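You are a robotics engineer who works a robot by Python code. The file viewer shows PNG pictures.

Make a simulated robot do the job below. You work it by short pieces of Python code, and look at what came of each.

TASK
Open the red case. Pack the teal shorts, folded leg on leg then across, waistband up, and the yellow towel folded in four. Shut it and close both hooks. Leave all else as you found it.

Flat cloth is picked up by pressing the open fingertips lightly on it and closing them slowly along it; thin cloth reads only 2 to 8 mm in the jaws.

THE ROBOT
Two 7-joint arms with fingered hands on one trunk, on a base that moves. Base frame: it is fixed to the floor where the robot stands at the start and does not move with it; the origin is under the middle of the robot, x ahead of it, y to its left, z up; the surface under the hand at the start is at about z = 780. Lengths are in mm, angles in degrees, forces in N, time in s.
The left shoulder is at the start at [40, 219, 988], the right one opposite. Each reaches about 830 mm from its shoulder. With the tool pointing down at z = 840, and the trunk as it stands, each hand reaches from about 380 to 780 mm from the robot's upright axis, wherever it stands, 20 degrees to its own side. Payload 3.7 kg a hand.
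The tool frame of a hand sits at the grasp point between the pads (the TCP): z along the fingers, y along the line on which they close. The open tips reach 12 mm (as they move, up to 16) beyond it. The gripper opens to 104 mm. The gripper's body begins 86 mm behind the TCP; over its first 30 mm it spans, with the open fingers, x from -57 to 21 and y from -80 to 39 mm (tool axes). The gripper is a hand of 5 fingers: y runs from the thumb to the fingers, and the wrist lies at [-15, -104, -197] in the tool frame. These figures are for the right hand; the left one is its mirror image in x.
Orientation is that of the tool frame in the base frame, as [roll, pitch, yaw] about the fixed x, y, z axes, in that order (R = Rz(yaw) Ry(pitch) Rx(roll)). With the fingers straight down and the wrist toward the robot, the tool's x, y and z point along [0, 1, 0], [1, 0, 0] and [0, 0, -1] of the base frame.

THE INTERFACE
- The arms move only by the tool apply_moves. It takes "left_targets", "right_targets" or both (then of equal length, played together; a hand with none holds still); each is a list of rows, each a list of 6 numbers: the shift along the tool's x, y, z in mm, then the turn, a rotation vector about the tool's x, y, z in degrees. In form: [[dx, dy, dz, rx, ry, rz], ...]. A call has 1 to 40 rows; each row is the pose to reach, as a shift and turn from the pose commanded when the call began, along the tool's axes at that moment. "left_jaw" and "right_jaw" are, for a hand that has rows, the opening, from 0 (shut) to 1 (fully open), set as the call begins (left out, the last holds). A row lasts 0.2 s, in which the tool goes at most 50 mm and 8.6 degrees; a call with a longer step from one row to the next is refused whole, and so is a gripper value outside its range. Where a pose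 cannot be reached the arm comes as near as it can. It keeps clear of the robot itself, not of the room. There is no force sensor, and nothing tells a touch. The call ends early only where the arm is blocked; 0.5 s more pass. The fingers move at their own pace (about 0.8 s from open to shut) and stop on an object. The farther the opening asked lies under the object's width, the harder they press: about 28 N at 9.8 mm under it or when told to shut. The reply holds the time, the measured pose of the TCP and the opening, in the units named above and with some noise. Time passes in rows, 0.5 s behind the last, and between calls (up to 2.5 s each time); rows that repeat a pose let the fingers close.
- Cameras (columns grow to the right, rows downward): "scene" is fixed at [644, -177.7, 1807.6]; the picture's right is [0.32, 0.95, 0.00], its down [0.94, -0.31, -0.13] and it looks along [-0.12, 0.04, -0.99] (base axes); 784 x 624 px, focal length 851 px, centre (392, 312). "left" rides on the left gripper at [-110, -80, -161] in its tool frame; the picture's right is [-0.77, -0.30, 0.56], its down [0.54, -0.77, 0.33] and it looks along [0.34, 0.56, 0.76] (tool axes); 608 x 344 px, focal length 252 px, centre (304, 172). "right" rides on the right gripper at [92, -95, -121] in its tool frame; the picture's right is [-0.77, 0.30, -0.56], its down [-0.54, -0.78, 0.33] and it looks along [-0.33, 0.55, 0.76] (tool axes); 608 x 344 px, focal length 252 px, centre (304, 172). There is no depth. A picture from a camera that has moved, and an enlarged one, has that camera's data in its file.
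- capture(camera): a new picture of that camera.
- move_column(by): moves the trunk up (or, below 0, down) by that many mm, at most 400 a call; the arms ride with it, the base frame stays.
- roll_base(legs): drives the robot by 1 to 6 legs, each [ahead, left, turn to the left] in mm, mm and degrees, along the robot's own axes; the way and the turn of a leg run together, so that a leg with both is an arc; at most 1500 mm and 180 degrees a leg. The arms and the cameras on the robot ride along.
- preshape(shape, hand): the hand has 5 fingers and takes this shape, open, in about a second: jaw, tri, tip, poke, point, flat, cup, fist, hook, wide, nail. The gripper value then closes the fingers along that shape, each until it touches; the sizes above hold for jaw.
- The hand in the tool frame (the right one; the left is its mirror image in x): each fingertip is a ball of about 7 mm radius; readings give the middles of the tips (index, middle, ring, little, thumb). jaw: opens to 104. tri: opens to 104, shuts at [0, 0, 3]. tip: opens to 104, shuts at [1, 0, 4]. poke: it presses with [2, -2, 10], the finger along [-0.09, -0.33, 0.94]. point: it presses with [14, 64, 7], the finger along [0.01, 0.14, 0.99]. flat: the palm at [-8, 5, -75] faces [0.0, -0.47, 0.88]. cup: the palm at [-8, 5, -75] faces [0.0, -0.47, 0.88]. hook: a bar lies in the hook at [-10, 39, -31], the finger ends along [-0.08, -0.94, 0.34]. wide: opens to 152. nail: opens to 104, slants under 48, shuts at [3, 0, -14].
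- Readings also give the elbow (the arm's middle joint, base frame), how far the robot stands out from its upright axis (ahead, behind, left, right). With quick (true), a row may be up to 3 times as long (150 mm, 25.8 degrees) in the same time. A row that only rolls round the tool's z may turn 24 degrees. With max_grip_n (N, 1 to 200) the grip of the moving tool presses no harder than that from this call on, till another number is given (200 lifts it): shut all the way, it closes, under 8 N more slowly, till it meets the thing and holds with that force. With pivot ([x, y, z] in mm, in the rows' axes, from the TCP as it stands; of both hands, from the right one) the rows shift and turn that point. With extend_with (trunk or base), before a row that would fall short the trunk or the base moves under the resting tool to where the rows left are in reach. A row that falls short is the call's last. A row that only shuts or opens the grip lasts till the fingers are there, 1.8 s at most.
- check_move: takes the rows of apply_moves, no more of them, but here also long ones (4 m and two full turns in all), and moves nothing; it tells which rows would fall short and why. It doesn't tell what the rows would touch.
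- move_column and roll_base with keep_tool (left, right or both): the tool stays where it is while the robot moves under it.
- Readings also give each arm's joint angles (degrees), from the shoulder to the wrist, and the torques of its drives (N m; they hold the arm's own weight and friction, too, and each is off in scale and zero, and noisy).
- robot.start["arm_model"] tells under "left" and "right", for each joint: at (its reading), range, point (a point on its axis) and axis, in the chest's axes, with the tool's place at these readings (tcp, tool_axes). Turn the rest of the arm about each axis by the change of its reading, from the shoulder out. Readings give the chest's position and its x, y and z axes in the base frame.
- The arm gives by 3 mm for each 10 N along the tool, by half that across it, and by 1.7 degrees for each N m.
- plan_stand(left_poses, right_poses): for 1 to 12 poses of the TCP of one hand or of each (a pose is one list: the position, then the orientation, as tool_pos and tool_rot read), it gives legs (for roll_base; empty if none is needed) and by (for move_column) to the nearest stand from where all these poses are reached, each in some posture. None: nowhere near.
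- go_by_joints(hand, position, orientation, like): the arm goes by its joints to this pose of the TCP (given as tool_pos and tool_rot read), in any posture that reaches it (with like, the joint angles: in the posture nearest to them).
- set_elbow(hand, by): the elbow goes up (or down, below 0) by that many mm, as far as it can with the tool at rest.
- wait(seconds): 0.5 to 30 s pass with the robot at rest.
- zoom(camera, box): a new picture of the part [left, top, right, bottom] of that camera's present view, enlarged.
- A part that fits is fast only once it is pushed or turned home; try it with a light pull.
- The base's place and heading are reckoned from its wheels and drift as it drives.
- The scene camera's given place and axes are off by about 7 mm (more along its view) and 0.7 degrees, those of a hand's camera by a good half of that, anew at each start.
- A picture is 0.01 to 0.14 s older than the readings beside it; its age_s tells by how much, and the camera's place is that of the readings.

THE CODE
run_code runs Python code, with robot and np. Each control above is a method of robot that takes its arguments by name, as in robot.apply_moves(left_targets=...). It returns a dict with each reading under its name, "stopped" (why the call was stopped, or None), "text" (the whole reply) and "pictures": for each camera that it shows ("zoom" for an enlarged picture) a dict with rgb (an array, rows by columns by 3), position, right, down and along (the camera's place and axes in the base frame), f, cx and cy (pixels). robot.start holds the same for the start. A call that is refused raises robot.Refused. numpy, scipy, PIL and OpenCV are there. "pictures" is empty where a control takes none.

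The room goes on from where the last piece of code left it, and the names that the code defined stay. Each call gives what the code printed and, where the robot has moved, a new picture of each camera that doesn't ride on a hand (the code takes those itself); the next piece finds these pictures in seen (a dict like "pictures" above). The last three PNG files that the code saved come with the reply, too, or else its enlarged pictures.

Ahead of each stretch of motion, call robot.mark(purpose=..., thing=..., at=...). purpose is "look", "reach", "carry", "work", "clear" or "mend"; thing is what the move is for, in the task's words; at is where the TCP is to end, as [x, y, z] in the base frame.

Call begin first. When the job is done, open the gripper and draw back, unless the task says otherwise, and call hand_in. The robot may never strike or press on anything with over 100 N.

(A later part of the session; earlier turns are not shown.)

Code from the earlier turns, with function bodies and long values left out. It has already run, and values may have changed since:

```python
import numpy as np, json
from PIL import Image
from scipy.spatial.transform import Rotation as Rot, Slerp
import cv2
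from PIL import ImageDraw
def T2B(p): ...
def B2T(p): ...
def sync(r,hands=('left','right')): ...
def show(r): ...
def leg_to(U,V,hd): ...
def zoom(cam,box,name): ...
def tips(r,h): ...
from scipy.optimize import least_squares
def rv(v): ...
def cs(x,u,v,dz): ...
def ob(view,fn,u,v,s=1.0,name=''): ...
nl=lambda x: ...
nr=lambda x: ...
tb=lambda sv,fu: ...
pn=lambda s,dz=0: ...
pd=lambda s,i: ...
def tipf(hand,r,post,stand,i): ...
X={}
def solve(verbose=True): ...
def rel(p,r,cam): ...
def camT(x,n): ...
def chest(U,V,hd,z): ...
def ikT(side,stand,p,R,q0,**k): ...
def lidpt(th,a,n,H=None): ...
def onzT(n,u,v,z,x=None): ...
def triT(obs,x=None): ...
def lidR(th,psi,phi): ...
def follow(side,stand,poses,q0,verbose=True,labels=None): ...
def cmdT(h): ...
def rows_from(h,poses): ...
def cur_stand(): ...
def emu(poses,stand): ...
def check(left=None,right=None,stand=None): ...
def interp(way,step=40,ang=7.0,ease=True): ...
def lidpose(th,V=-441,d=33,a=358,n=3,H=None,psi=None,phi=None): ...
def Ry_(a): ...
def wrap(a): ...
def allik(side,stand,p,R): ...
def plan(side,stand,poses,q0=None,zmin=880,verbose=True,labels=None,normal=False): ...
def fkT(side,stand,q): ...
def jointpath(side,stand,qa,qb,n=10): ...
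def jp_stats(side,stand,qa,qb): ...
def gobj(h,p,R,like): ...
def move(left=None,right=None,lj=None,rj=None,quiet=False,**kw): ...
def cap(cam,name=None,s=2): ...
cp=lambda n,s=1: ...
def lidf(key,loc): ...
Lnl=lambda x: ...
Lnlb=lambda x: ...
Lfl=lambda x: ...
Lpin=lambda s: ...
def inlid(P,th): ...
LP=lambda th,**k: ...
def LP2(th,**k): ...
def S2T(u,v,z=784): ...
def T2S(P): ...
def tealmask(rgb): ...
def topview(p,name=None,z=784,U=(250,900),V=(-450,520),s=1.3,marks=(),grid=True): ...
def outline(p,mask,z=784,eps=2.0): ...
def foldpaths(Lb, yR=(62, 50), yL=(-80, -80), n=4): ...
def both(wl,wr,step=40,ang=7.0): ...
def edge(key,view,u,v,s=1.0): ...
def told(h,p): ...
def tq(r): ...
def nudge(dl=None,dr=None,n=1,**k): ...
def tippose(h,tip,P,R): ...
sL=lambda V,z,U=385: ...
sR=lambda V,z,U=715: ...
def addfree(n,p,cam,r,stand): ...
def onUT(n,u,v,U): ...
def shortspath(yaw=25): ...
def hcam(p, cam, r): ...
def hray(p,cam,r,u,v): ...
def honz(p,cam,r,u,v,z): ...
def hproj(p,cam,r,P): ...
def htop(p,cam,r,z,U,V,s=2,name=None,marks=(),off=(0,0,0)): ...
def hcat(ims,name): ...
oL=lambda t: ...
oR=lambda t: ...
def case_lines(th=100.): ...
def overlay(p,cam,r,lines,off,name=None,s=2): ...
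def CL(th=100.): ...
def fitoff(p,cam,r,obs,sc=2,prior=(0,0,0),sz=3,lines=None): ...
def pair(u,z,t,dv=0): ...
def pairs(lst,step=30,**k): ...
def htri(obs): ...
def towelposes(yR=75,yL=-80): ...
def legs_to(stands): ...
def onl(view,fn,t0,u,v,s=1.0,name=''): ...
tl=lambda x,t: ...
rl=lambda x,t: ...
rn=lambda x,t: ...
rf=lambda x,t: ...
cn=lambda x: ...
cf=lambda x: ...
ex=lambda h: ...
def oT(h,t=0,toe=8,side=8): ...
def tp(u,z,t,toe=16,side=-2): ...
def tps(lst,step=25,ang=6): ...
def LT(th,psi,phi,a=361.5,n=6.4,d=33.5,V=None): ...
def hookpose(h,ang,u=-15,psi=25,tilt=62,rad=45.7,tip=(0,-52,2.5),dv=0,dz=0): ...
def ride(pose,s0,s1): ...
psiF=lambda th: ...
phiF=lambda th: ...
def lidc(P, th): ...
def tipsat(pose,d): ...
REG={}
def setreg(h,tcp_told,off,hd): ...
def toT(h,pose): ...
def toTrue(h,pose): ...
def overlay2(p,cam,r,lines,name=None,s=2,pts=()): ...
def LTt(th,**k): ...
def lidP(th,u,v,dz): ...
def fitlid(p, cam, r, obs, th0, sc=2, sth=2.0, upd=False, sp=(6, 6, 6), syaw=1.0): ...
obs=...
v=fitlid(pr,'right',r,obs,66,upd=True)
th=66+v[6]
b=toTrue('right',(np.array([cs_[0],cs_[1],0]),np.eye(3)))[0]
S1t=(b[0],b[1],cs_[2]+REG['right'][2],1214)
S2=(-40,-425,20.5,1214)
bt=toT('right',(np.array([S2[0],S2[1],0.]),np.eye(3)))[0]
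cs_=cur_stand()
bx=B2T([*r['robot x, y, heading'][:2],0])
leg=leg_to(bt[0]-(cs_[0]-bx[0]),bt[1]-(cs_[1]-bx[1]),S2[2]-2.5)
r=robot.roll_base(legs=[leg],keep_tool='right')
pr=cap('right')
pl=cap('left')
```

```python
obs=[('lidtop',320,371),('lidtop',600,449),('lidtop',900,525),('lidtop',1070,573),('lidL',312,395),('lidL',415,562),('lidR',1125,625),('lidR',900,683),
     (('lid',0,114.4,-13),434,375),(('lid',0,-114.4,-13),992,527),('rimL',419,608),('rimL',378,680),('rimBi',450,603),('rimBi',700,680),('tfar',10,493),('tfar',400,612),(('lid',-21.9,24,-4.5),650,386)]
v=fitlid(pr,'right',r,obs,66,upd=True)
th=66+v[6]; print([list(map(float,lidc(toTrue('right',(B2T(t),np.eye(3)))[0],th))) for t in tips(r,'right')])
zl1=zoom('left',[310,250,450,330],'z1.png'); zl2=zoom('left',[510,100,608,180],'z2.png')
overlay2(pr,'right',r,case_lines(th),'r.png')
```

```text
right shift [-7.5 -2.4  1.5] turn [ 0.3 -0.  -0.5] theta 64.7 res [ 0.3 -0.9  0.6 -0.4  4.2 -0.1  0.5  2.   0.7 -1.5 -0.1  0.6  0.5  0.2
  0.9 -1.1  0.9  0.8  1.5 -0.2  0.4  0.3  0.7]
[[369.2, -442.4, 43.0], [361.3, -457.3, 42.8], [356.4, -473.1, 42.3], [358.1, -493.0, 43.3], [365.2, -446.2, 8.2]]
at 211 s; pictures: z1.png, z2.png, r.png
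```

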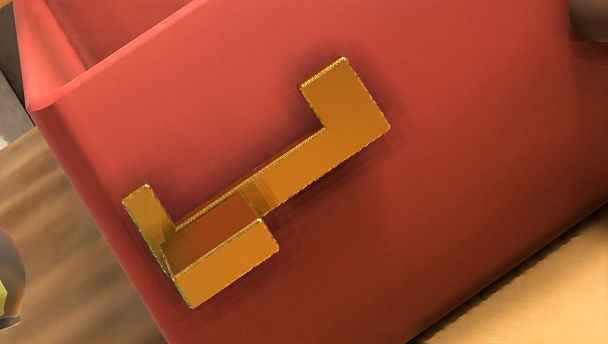

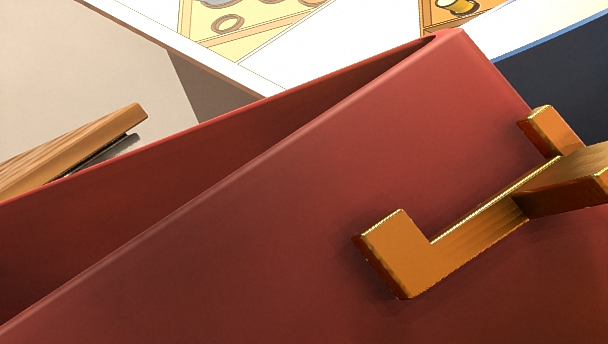

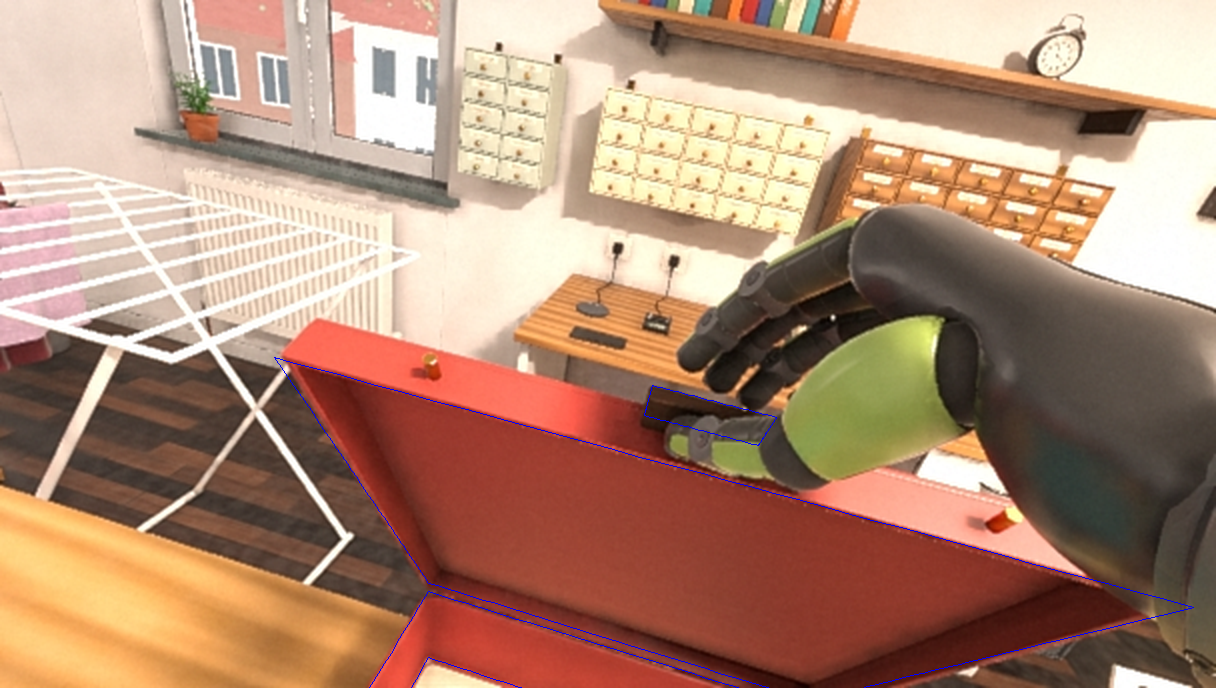

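```python
def LTt(th,**k): return toT('right',LT(th,psiF(th),phiF(th),**{**dict(a=362.5,n=7.5,V=-449.6-3*np.clip(th/100,0,1)),**k}))
ths=[63.3,60.5,56.5,51.5,46,40.5,35,30,25.5,22,20]
B=[LTt(th,a=np.interp(th,[50,64],[362.5,364.5]),V=np.interp(th,[40,64],[-450.5,-446.5])) for th in ths]
c=check(right=B)
if 'every' in c['text']:
    r=move(right=B); tq(r)
    pr=cap('right')
    overlay2(pr,'right',r,case_lines(20),'r.png',pts=[toTrue('right',(B2T(t),np.eye(3)))[0] for t in tips(r,'right')])
    zr=zoom('right',[250,120,450,290],'z.png'); pl=cap('left','l.png')
```

```text
every row is in reach
right fingertips at the last pose, as now bent (base frame): [[352.0, -599.0, 1027.0], [353.0, -616.0, 1025.0], [352.0, -632.0, 1024.0], [346.0, -651.0, 1030.0], [330.0, -603.0, 999.0]]
t 213.3 stopped: None | base [-170.2, -394.5, 0.7] T [ -43.7 -427.4] chest z 1213.8
  left T [ 412.1 -279.5  935.5] rpyT [118.   -0.1  63.6] w 91.8 q [  4.1  19.8 -29.8 104.9 -64.4  11.8  85.5] elbowT [-67.4 -98.8 915.1]
  right T [ 503.2 -474.6 1015.4] rpyT [125.1  -9.7 115.7] w 18.8 q [ 31.1  66.6 -62.9 128.5 -43.3 -53.1 112. ] elbowT [ 232.6 -864.1 1096.8]
   err right [-2.3  0.7 -0. ] w 18.8
left tq [10.07, -0.43, 1.96, 4.58, 0.33, 0.11, -0.04] tips [[-6.0, 51.9, 3.7], [11.3, 52.2, 3.7], [27.1, 52.6, 0.2], [42.8, 51.9, -16.3], [0.2, -54.3, 2.9]]
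right tq [8.34, 7.69, 6.99, 2.87, -1.05, -0.5, -0.23] tips [[5.8, 16.9, 5.6], [-11.0, 17.1, 4.3], [-27.0, 17.2, 0.0], [-42.9, 19.7, -11.9], [0.0, -17.7, 3.2]]
at 213 s; pictures: scene, r.png, z.png, l.png
```

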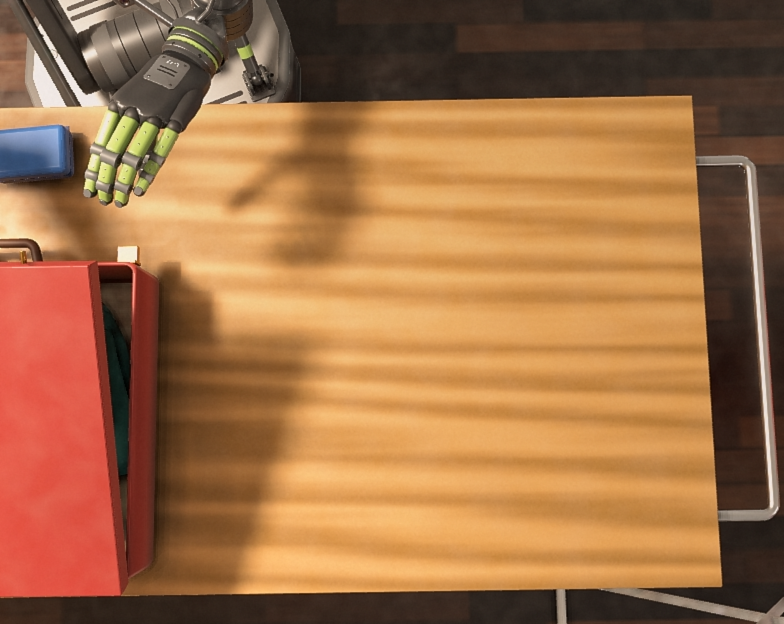

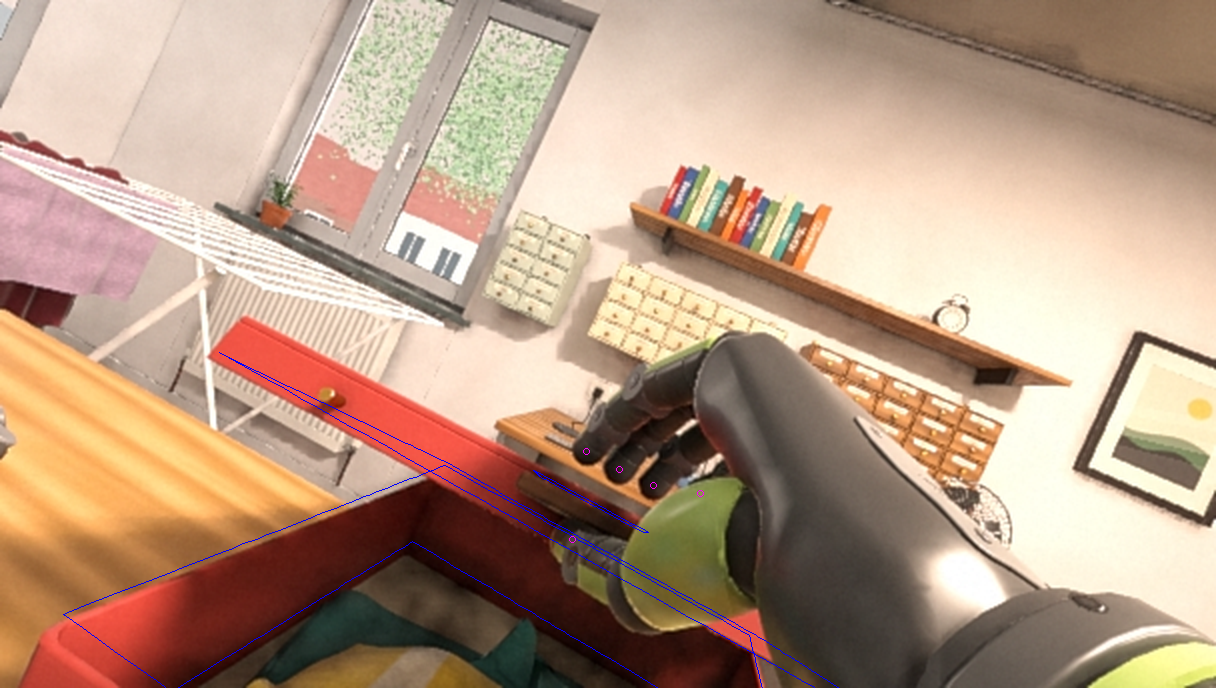

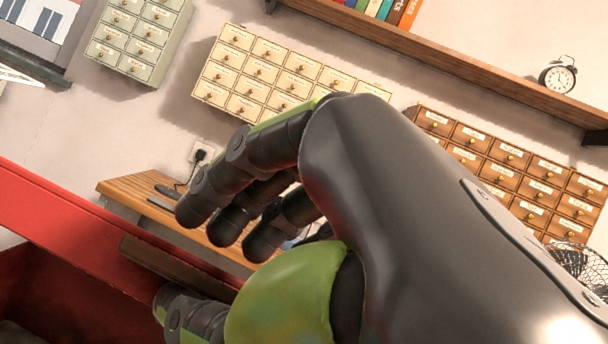

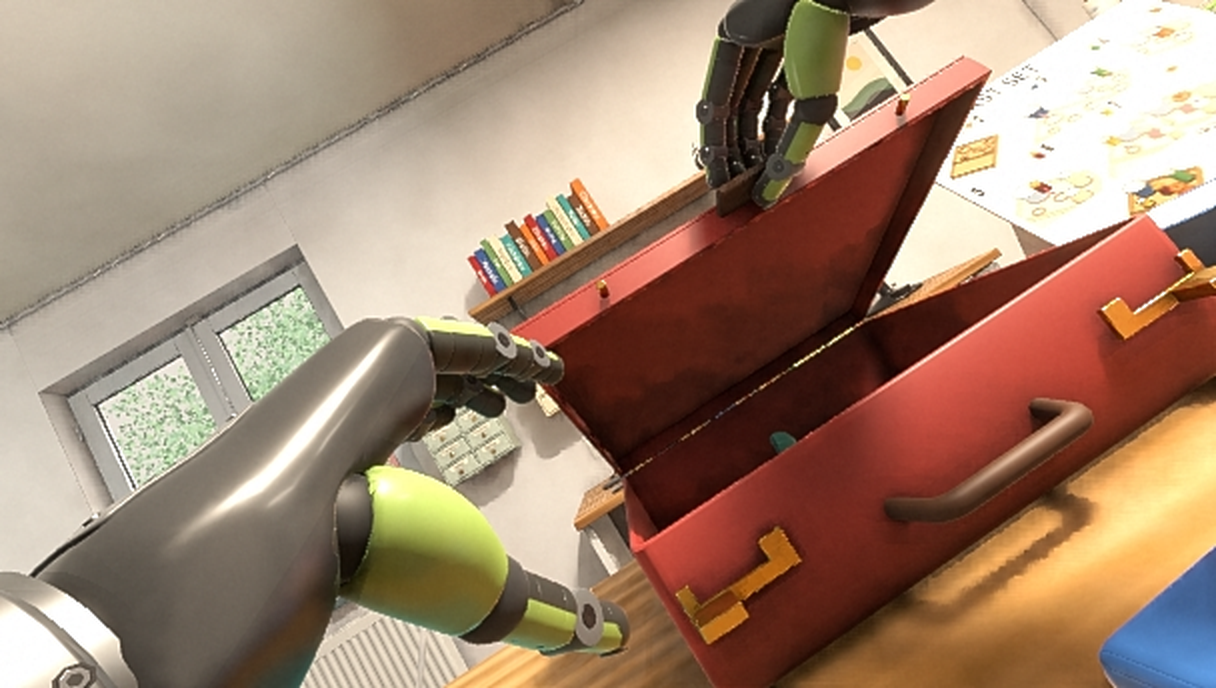

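```python
obs=[('lidtop',215,360),('lidtop',420,472),('rimL',70,621),('rimL',420,479),('flL',300,627),('flL',400,560),('flB',420,563),('flB',640,686),
     (('lid',0,114.4,-13),336,403),('tfar',10,313),('tfar',340,498),(('lid',-21.9,24,-4.5),523,474),(('lid',0,181,0),246,316),('rimFi',58,650),('rimFi',100,686)]
v=fitlid(pr,'right',r,obs,20,upd=False)
save_reg=dict(REG)
v=fitlid(pr,'right',r,obs,20,upd=True)
th=20+v[6]; print([list(map(float,lidc(toTrue('right',(B2T(t),np.eye(3)))[0],th))) for t in tips(r,'right')])
overlay2(pr,'right',r,case_lines(th),'r.png')
zl=zoom('left',[330,40,450,130],'z.png')
obsl=[('lidtop',640,290),('lidtop',960,92),('lidR',975,100),('lidR',880,300),(('lid',0,114.4,-13),606,293),(('lid',0,-114.4,-13),900,112),('rimFo',680,527),('rimFo',1120,232),('rimR',890,310),('rimR',1120,221),('rimBi',650,465),('rimBi',840,335),
      (('case',-6,107.7,-52),779,526),(('case',-6,107.7,-71),800,560),(('case',-6,-120.6,-52),1120,297)]
vl=fitlid(pl,'left',r,obsl,th,upd=True,sp=(10,10,5),sth=.5)
overlay2(pl,'left',r,case_lines(th),'l.png'); print(REG)
```

```text
right shift [10.  -1.2  4.4] turn [ 1.2 -0.1  0.1] theta 21.0 res [ 1.7  1.   2.6  3.7 -1.5 -0.5 -1.6  0.6 -0.5  1.1  0.6  0.2 -0.6 -0.2
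  1.6  0.4 -0.4 -0.5 -3.1 -0.1 -1.5]
right shift [10.  -1.2  4.4] turn [ 1.2 -0.1  0.1] theta 21.0 res [ 1.7  1.   2.6  3.7 -1.5 -0.5 -1.6  0.6 -0.5  1.1  0.6  0.2 -0.6 -0.2
  1.6  0.4 -0.4 -0.5 -3.1 -0.1 -1.5]
[[349.7, -440.1, 39.8], [342.5, -455.3, 40.4], [338.2, -471.2, 41.9], [339.8, -490.3, 47.8], [357.4, -451.3, 7.3]]
left shift [-11.9  -8.3  -3.7] turn [0.4 0.2 0.9] theta 20.8 res [ 0.5 -2.3 -1.1  2.6  0.  -1.5 -0.9  0.9  1.  -0.2 -1.3 -0.  -1.  -0.5
 -1.8  3.8  0.  -0.5  0.3  0.4  0.3  0.9 -0.2 -0.4  0.5]
{'right': (array([ 503.2, -474.6, 1015.4]), array([ 8. , 24.3,  7.4]), np.float64(2.0828754012778283)), 'left': (array([ 412.1, -279.5,  935.5]), array([-10.9,  10.9,  -5.2]), np.float64(3.4052360156749364))}
at 213 s; pictures: r.png, z.png, l.png
```

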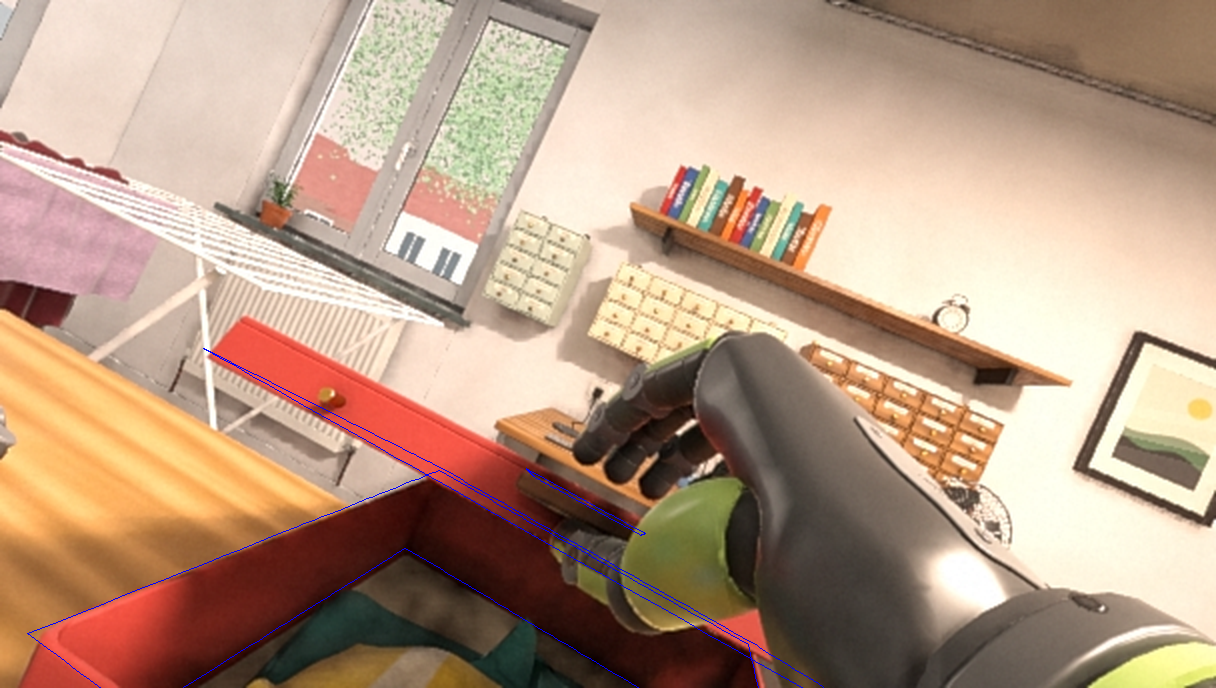

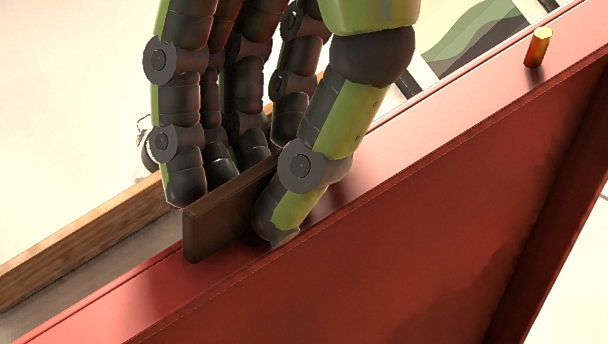

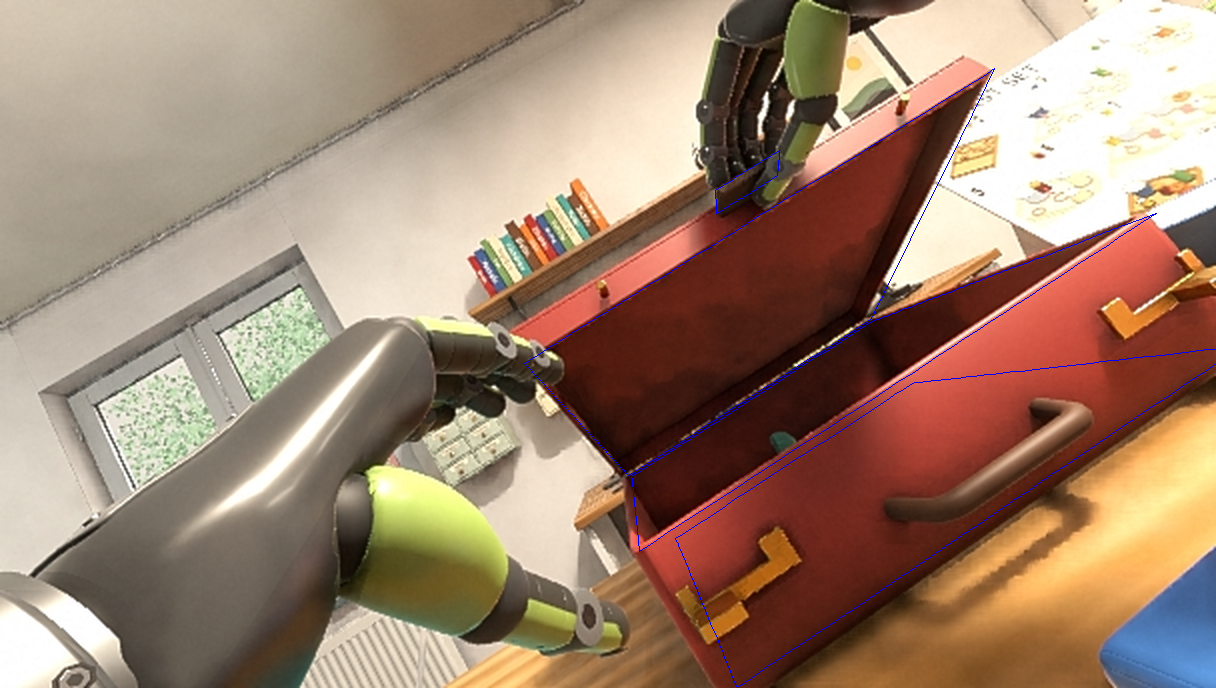

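```python
ths=[19,16,12.5,9,6,3.6,1.9,0.8,0.1,-0.2]
B=[LTt(th,a=np.interp(th,[0,15,19],[362,361,359.5]),V=-450.5) for th in ths]
print(np.round(B[0][0]-cmdT('right')[0],1))
c=check(right=B)
if 'every' in c['text']:
    r=move(right=B); tq(r)
    pr=cap('right')
    overlay2(pr,'right',r,case_lines(0),'r.png',pts=[toTrue('right',(B2T(t),np.eye(3)))[0] for t in tips(r,'right')])
    pl=cap('left','l.png'); zl=zoom('left',[330,110,590,290],'z.png')
```

```text
[ -9.4   1.6 -11.2]
every row is in reach
right fingertips at the last pose, as now bent (base frame): [[319.0, -582.0, 898.0], [320.0, -599.0, 899.0], [319.0, -615.0, 901.0], [313.0, -632.0, 909.0], [299.0, -591.0, 870.0]]
t 215.8 stopped: None | base [-170.2, -394.5, 0.7] T [ -43.7 -427.4] chest z 1214.5
  left T [ 412.3 -279.3  935.3] rpyT [118.   -0.1  63.6] w 91.8 q [  4.   19.6 -29.6 104.7 -64.3  12.1  85.2] elbowT [ -67.2 -100.9  915.1]
  right T [ 469.9 -470.3  886.3] rpyT [122.8  -0.1 115.9] w 19.0 q [ 19.2  55.7 -70.8 111.8 -72.9 -58.2 120.1] elbowT [ 211.5 -837.  1034.1]
   err right [ 0.1  0.4 -0.5] w 19.0
left tq [10.76, 0.14, 1.47, 4.81, 0.36, 0.07, 0.01] tips [[-6.0, 51.9, 3.7], [11.3, 52.2, 3.7], [27.1, 52.6, 0.2], [42.8, 51.9, -16.3], [0.2, -54.3, 2.9]]
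right tq [7.59, 6.8, 5.57, 4.8, -0.92, -0.57, -0.07] tips [[5.8, 16.9, 5.6], [-11.0, 17.1, 4.3], [-27.0, 17.2, 0.0], [-42.9, 19.7, -11.9], [-0.5, -16.8, 2.7]]
at 216 s; pictures: scene, r.png, l.png, z.png
```

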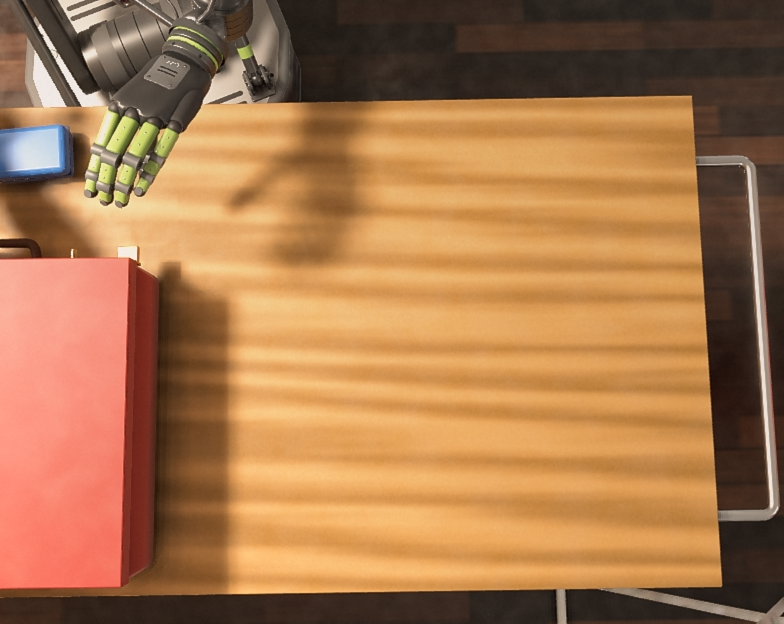

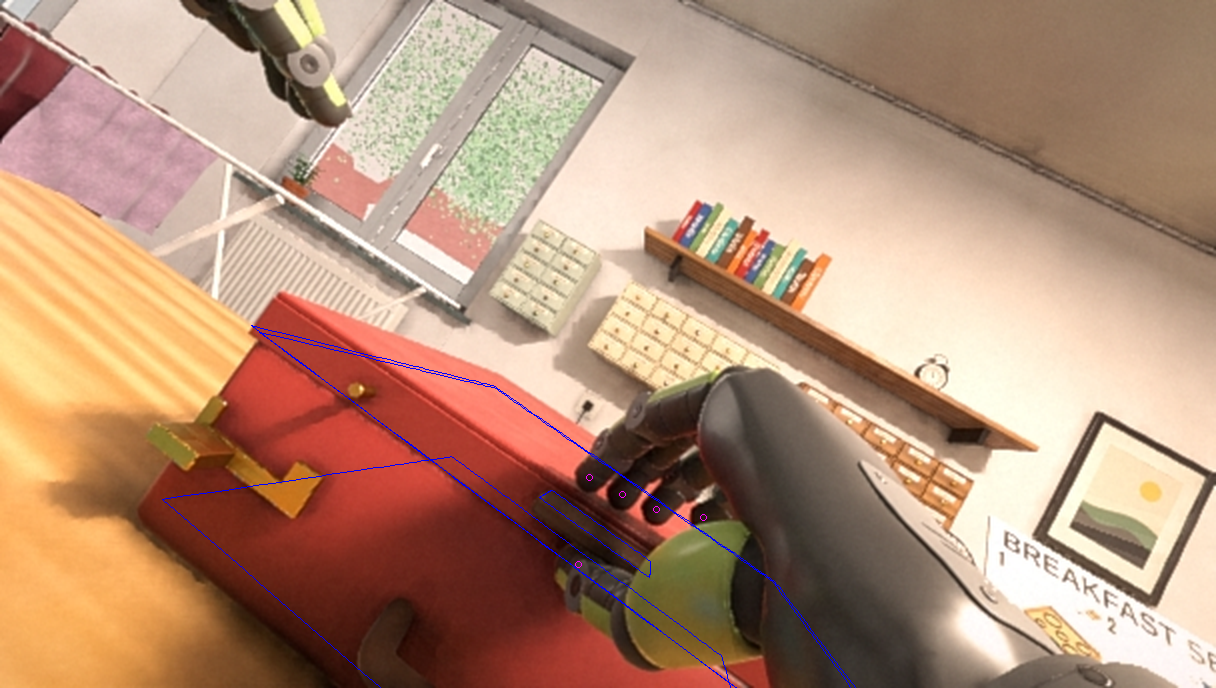

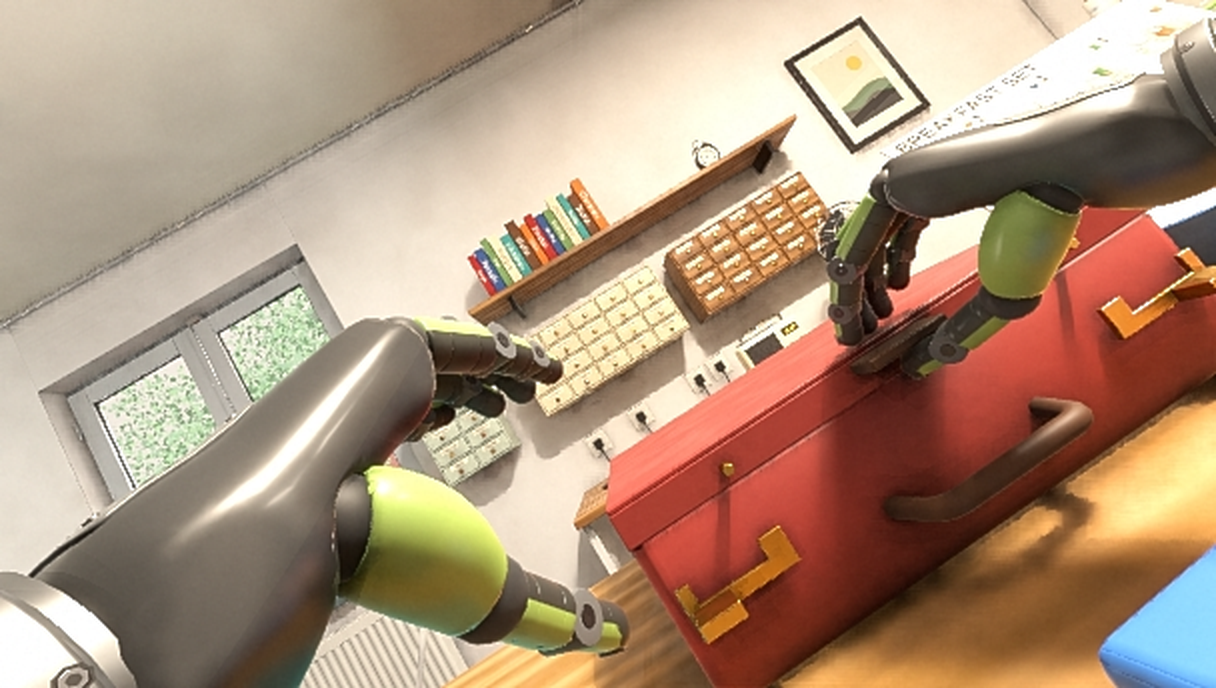

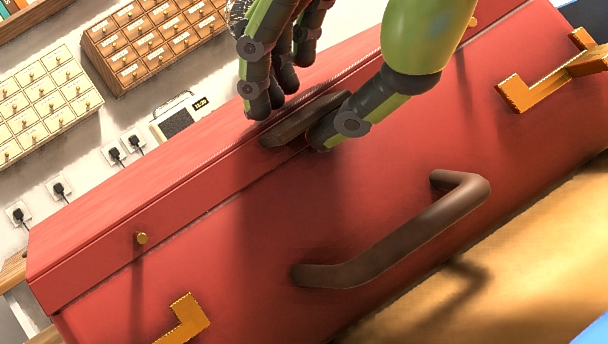

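```python
def front(p,cam,r,u,v=(60,200),dz=(-110,20),s=5,pts=(),name=None):
    vv,zz=np.meshgrid(v[1]-(np.arange(int((v[1]-v[0])*s))+.5)/s,dz[1]-(np.arange(int((dz[1]-dz[0])*s))+.5)/s)
    c=X['case']; P=np.stack([np.full_like(vv,u),vv,zz],-1)@rv([0,0,c[2]]).T+np.array([c[0],c[1],c[5]])
    o,R=toTrue(cam,hcam(p,cam,r)); q=(P-o)@R; z=np.maximum(q[...,2],1e-3)
    im=Image.fromarray(cv2.remap(p['rgb'],(p['cx']+p['f']*q[...,0]/z-.5).astype(np.float32),(p['cy']+p['f']*q[...,1]/z-.5).astype(np.float32),cv2.INTER_CUBIC)); d=ImageDraw.Draw(im)
    px=lambda a,b:((v[1]-a)*s,(dz[1]-b)*s)
    for a in range(int(np.ceil(v[0]/10)*10),v[1],10):
        for b in range(int(np.ceil(dz[0]/10)*10),dz[1],10):
            x,y=px(a,b); d.line([x-2,y,x+2,y],fill=(0,0,0)); d.line([x,y-2,x,y+2],fill=(0,0,0))
        if a%20==0: d.text((px(a,0)[0]-8,2),str(a),fill=(255,255,255))
    for b in range(int(np.ceil(dz[0]/10)*10),dz[1],10): d.text((2,px(0,b)[1]-5),str(b),fill=(255,255,255))
    for m in pts:
        x,y=px(m[0],m[1]); rr=m[2]*s; d.ellipse([x-rr,y-rr,x+rr,y+rr],outline=(0,255,255))
    if name: im.save(name)
    return im
zl=zoom('left',[270,220,490,344],'z.png'); zr=zoom('right',[50,140,270,290],'z2.png')
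a=front(zl,'left',r,-6); b=front(zr,'right',r,-6); hcat([a,b],'t.png')
print(toTrue('left',hcam(zl,'left',r))[0],toTrue('right',hcam(zr,'right',r))[0])
```

```text
[ 196.8 -300.6  938.5] [ 271.9 -444.8  938. ]
at 216 s; pictures: z.png, z2.png, t.png
```

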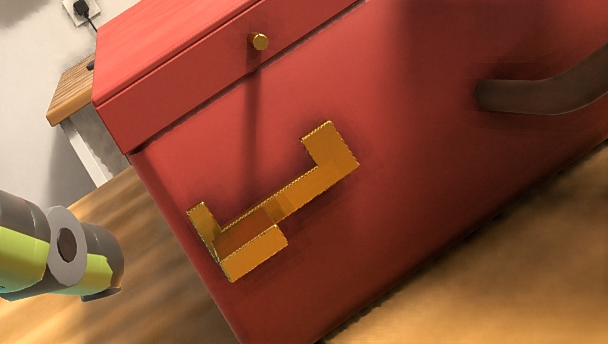

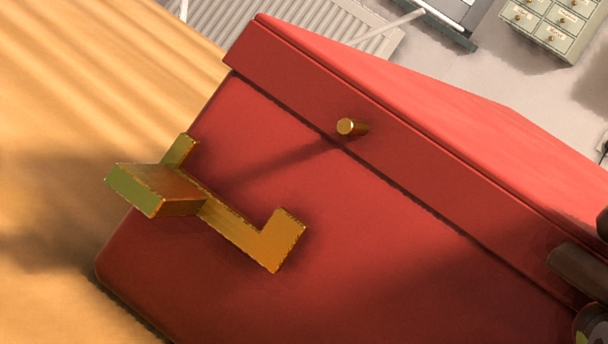

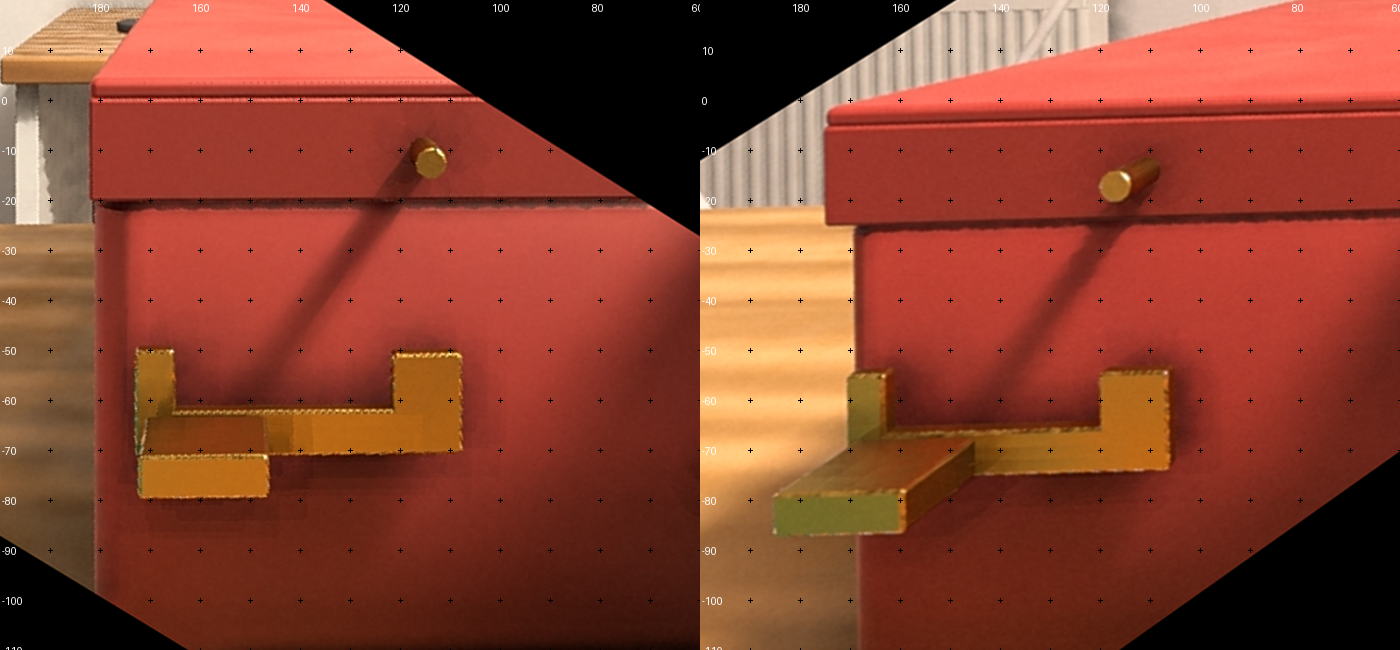

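```python
PIV=(114.5,-58.3)
def HP(h,ang,u=-16,rad=49.7,**k): return hookpose(h,ang,u=u,psi=25,tilt=63,rad=rad,tip=(0,-60,2),**k)
p0,R0_=cmdT('right')
preR=toT('right',HP('right',-31,u=-48)); preL=toT('left',HP('left',-31,u=-48))
sl=Slerp([0,1],Rot.from_matrix(np.array([R0_,preR[1]])))
D=[(-6,0,1),(-15,-5,5),(-21,-25,15),(-24,-58,18),(-25,-92,15),(-25,-122,4)]
Bp=[p0+np.array(d) for d in D]; Bp+=[Bp[-1]+(preR[0]-Bp[-1])*f for f in (.55,.87,1)]
B=[(p,sl(min(1,max(0,(i-1)/6))).as_matrix()) for i,p in enumerate(Bp)]
pL0,RL0=cmdT('left'); sl2=Slerp([0,1],Rot.from_matrix(np.array([RL0,preL[1]])))
fs=[.03,.1,.22,.37,.53,.69,.84,.95,1]
A=[(pL0+(preL[0]-pL0)*f,sl2(f).as_matrix()) for f in fs]
for h,P in (('left',A),('right',B)):
    for p in P:
        q=toTrue(h,p); print(h,np.round(q[0]),'thumb',np.round(q[0]+q[1]@np.array([0,-60,2])),'ring',np.round(q[0]+q[1]@np.array([-28 if h=='right' else 28,60,0])))
A2=[toT('left',HP('left',-31))]+[toT('left',HP('left',a)) for a in range(-20,70,12)]; B2=[toT('right',HP('right',-31))]+[toT('right',HP('right',a)) for a in range(-20,70,12)]
c=check(left=A+A2,right=B+B2)
```

```text
left [ 403. -270.  928.] thumb [ 379. -259.  874.] ring [ 440. -255.  981.]
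left [ 407. -272.  924.] thumb [ 383. -262.  870.] ring [ 444. -258.  977.]
left [ 414. -276.  916.] thumb [ 390. -266.  862.] ring [ 451. -262.  969.]
left [ 423. -281.  907.] thumb [ 399. -271.  853.] ring [ 459. -267.  960.]
left [ 432. -287.  897.] thumb [ 408. -276.  843.] ring [ 469. -273.  950.]
left [ 441. -292.  887.] thumb [ 418. -281.  833.] ring [ 478. -279.  940.]
left [ 450. -297.  878.] thumb [ 426. -287.  823.] ring [ 486. -284.  931.]
left [ 456. -301.  871.] thumb [ 433. -290.  816.] ring [ 493. -288.  924.]
left [ 459. -303.  868.] thumb [ 436. -292.  813.] ring [ 495. -290.  921.]
right [ 472. -448.  895.] thumb [ 444. -462.  844.] ring [ 514. -457.  946.]
right [ 463. -453.  899.] thumb [ 436. -468.  848.] ring [ 505. -463.  950.]
right [ 458. -473.  909.] thumb [ 431. -487.  857.] ring [ 499. -484.  960.]
right [ 456. -506.  912.] thumb [ 430. -520.  860.] ring [ 496. -517.  964.]
right [ 456. -540.  909.] thumb [ 431. -553.  856.] ring [ 495. -552.  961.]
right [ 457. -570.  898.] thumb [ 433. -582.  845.] ring [ 495. -583.  951.]
right [ 456. -584.  881.] thumb [ 432. -595.  827.] ring [ 493. -598.  934.]
right [ 455. -592.  872.] thumb [ 432. -603.  817.] ring [ 492. -607.  925.]
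right [ 455. -596.  868.] thumb [ 432. -606.  813.] ring [ 491. -610.  921.]
every row is in reach
left fingertips at the last pose, as now bent (base frame): [[387.0, -498.0, 987.0], [399.0, -486.0, 987.0], [408.0, -472.0, 989.0], [410.0, -451.0, 996.0], [357.0, -458.0, 893.0]]
right fingertips at the last pose, as now bent (base frame): [[284.0, -706.0, 943.0], [284.0, -723.0, 944.0], [282.0, -740.0, 945.0], [274.0, -756.0, 953.0], [267.0, -714.0, 914.0]]
at 216 s; pictures: scene
```

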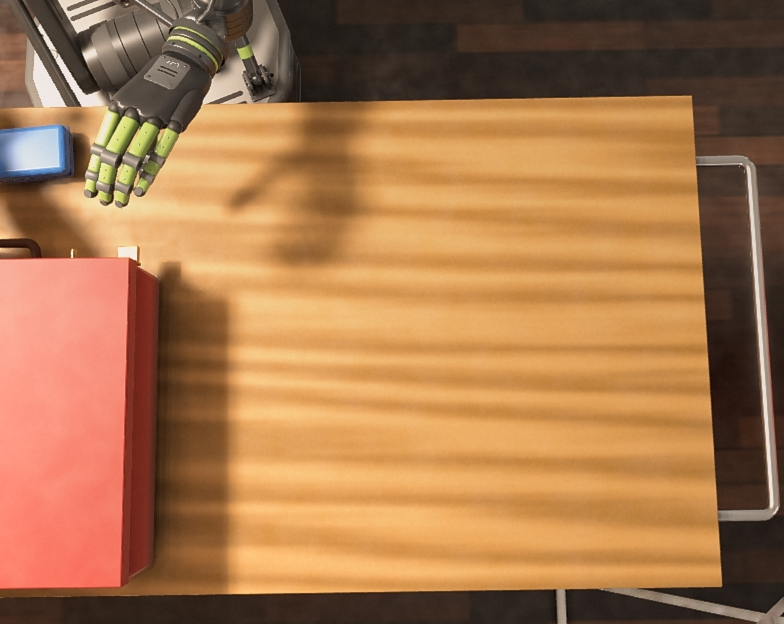

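```python
robot.mark(purpose='reach',thing='both hooks of the red case',at=[float(v) for v in T2B(toT('right',HP('right',-31))[0])])
r=move(left=A,right=B,lj=1.0,rj=1.0); tq(r)
pl=cap('left'); pr=cap('right')
def hooklines(s,ang=0):
    R=rv([s*ang,0,0]); pv=np.array([0,s*PIV[0],PIV[1]]); f=lambda u,v,z:cs(X,*(pv+R@(np.array([u,s*v,z])-pv))); L=[]
    for poly in ([(-6,108,-52),(-6,121.3,-52),(-6,121.3,-63.8),(-6,165,-63.8),(-6,165,-52),(-6,172.5,-52),(-6,172.5,-71.5),(-6,108,-71.5)],[(-26,146,-63.8),(-26,172,-63.8),(-26,172,-71.5),(-26,146,-71.5)]):
        for i in range(len(poly)): L.append((f(*poly[i]),f(*poly[(i+1)%len(poly)])))
    L.append((cs(X,0,s*114.5,-12.3),cs(X,-12,s*114.5,-12.3)))
    return L
def tpts(r,h): return [toTrue(h,(B2T(t),np.eye(3)))[0] for t in tips(r,h)]
overlay2(pl,'left',r,hooklines(1)+hooklines(-1),'l.png',pts=tpts(r,'left')); overlay2(pr,'right',r,hooklines(1)+hooklines(-1),'r.png',pts=tpts(r,'right'))
zs=zoom('scene',[0,170,200,330],'z.png')
```

```text
t 218.8 stopped: None | base [-170.2, -394.5, 0.7] T [ -43.7 -427.4] chest z 1214.2
  left T [ 467.1 -316.4  872.9] rpyT [117.1   0.3  60.5] w 96.6 q [  8.5   2.2 -22.1  80.2 -58.6  29.2  65.8] elbowT [ -12.5 -180.   903.9]
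  right T [ 441.4 -617.8  859.9] rpyT [117.   -0.1 112.2] w 103.3 q [  8.3  69.3 -74.5 103.9 -90.3 -74.4 146.5] elbowT [ 179.5 -888.2 1086.8]
   err left [-0.4  0.8  0.1] w 96.6
   err right [-0.4  0.1 -0.2] w 103.3
left tq [13.62, -2.22, 0.5, 4.74, 0.73, 0.4, 0.03] tips [[-5.9, 58.2, 3.5], [11.5, 59.5, 3.9], [27.3, 58.7, 0.0], [41.5, 53.9, -18.4], [-0.3, -59.8, 2.0]]
right tq [3.71, 10.69, 4.23, 2.67, -0.66, -0.89, -0.13] tips [[6.9, 57.9, 2.9], [-11.2, 59.0, 4.1], [-28.2, 59.3, 0.2], [-43.2, 57.9, -19.2], [0.2, -60.0, 2.3]]
at 221 s; pictures: scene, l.png, r.png, z.png
```

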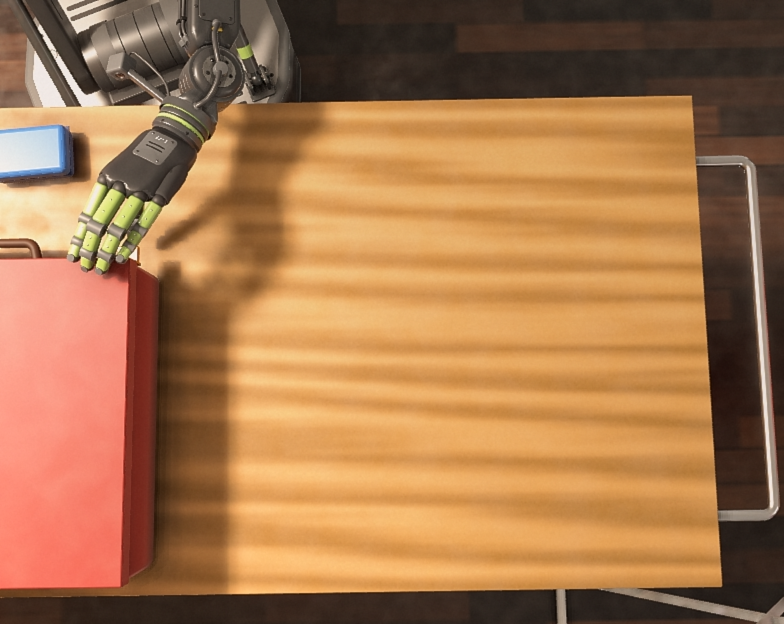

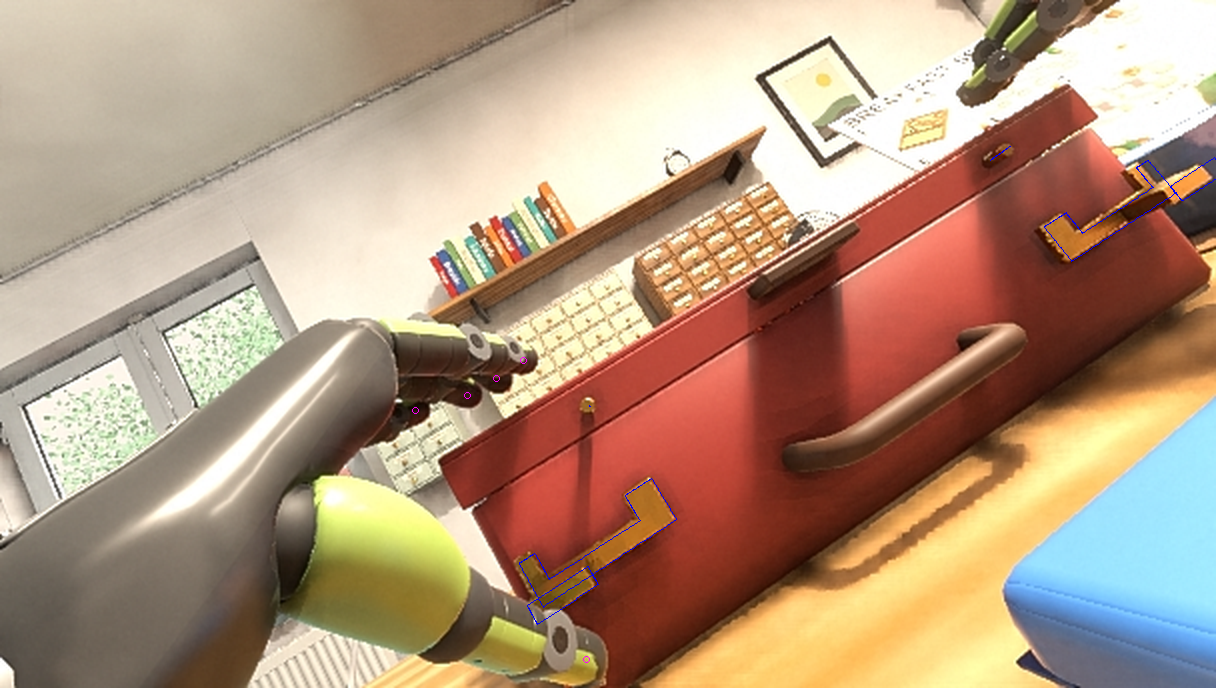

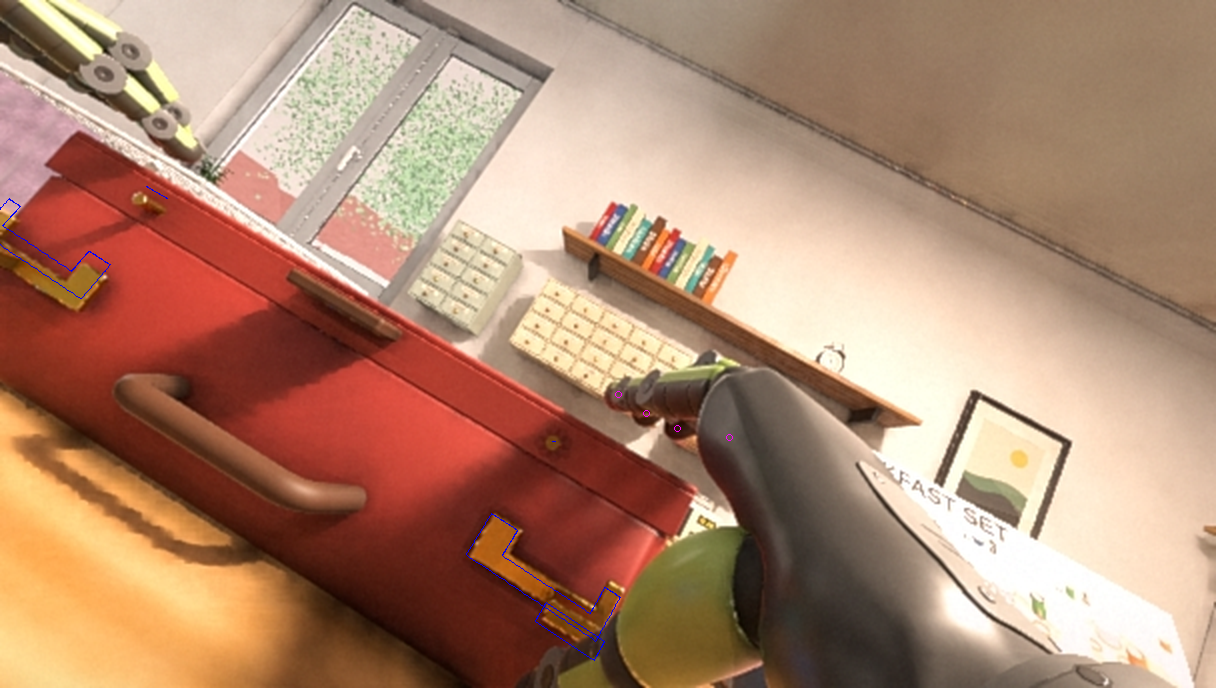

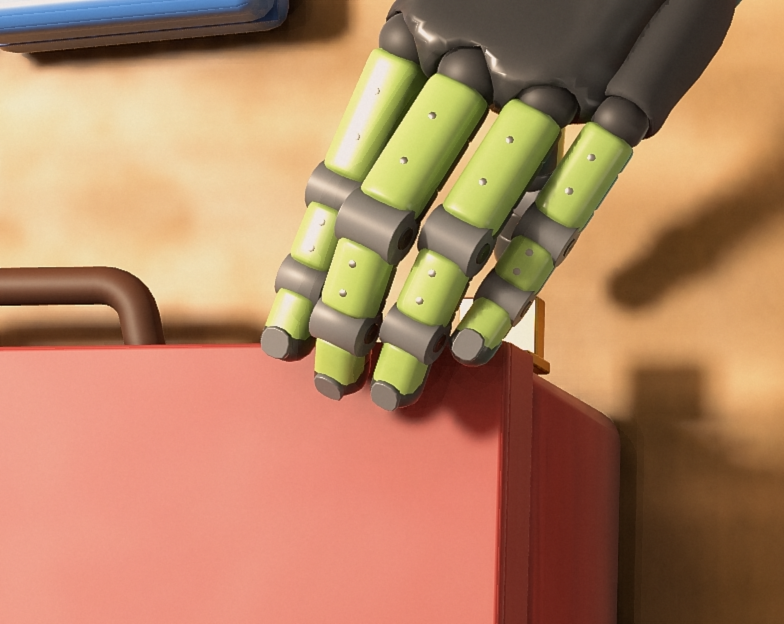

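```python
obsR=[(('case',-6,-108,-52),494,514),(('case',-6,-108,-71.5),468,554),(('case',-6,-121.3,-52),519,531),(('case',-6,-165,-52),613,582),(('case',-12,-114.5,-12.3),552,443),(('case',-12,114.5,-12.3),138,199),
      (('case',-6,108,-52),108,279),(('case',-6,108,-71.5),79,311),(('case',0,181,1),78,131),(('case',0,-181,1),697,489),(('case',-26,-146,-71.5),538,622)]
obsL=[(('case',-6,108,-52),652,478),(('case',-6,108,-71.5),676,518),(('case',-6,121.3,-52),626,495),(('case',-6,165,-52),531,552),(('case',-12,114.5,-12.3),587,405),(('case',-12,-114.5,-12.3),1008,151),
      (('case',-6,-108,-52),1043,228),(('case',-6,-108,-71.5),1066,262),(('case',0,181,1),439,460),(('case',0,-181,1),1070,85),(('case',-26,146,-71.5),598,581),(('case',-26,-172,-63.8),1203,166)]
vr=fitlid(pr,'right',r,obsR,0,upd=True,sth=.01); vl=fitlid(pl,'left',r,obsL,0,upd=True,sth=.01)
def incase(P):
    c=X['case']; return rv([0,0,-c[2]])@(np.array(P)-np.array([c[0],c[1],c[5]]))
for h in ('left','right'): print(h,[list(map(float,np.round(incase(t),1))) for t in tpts(r,h)])
zl=zoom('left',[200,180,420,344],'z1.png'); zr=zoom('right',[180,180,400,344],'z2.png')
a=overlay2(zl,'left',r,hooklines(1),None,s=1,pts=tpts(r,'left')); b=overlay2(zr,'right',r,hooklines(-1),None,s=1,pts=tpts(r,'right')); hcat([a,b],'t.png')
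P=tpts(r,'left'); print([np.round((np.array(T2S(t))-[0,170])*3.92) for t in P])
```

```text
right shift [-1.   0.  -0.8] turn [1.6 0.1 0.3] theta 0.0 res [ 0.  -0.3 -0.1  0.3 -0.6  0.8  0.   0.3  0.2 -0.5 -1.9 -1.3 -0.1  0.9
 -0.4 -0.5  0.4  0.5 -0.2  0.1 -0.5  0.5 -0.5  0.3 -0.2  0.1 -0.2 -0.
 -0.2  0.3  0.1  0.8  0.1]
left shift [ 2.6  0.4 -1. ] turn [-0.3  0.  -1.2] theta 0.0 res [ 0.   0.4 -0.2 -0.  -0.3 -0.1 -0.1  0.6 -0.5  0.2 -0.6  0.4 -0.1  0.3
  1.2  0.4  0.4 -0.2 -0.2 -0.1 -1.5 -0.9 -0.7 -0.3 -0.1  0.1  0.8  0.4
  0.3  0.4 -0.  -0.8 -0.6  0.3  0.1  0.9]
left [[1.2, 129.3, 19.9], [9.9, 144.5, 20.8], [13.5, 160.3, 21.7], [3.3, 181.3, 25.8], [-45.8, 158.5, -84.5]]
right [[-3.0, -127.8, 19.7], [6.1, -143.5, 20.1], [10.3, -160.3, 22.1], [0.5, -181.5, 29.7], [-49.1, -156.8, -85.1]]
[array([297., 337.]), array([350., 367.]), array([406., 379.]), array([480., 338.]), array([526., 248.])]
at 224 s; pictures: z1.png, z2.png, t.png
```

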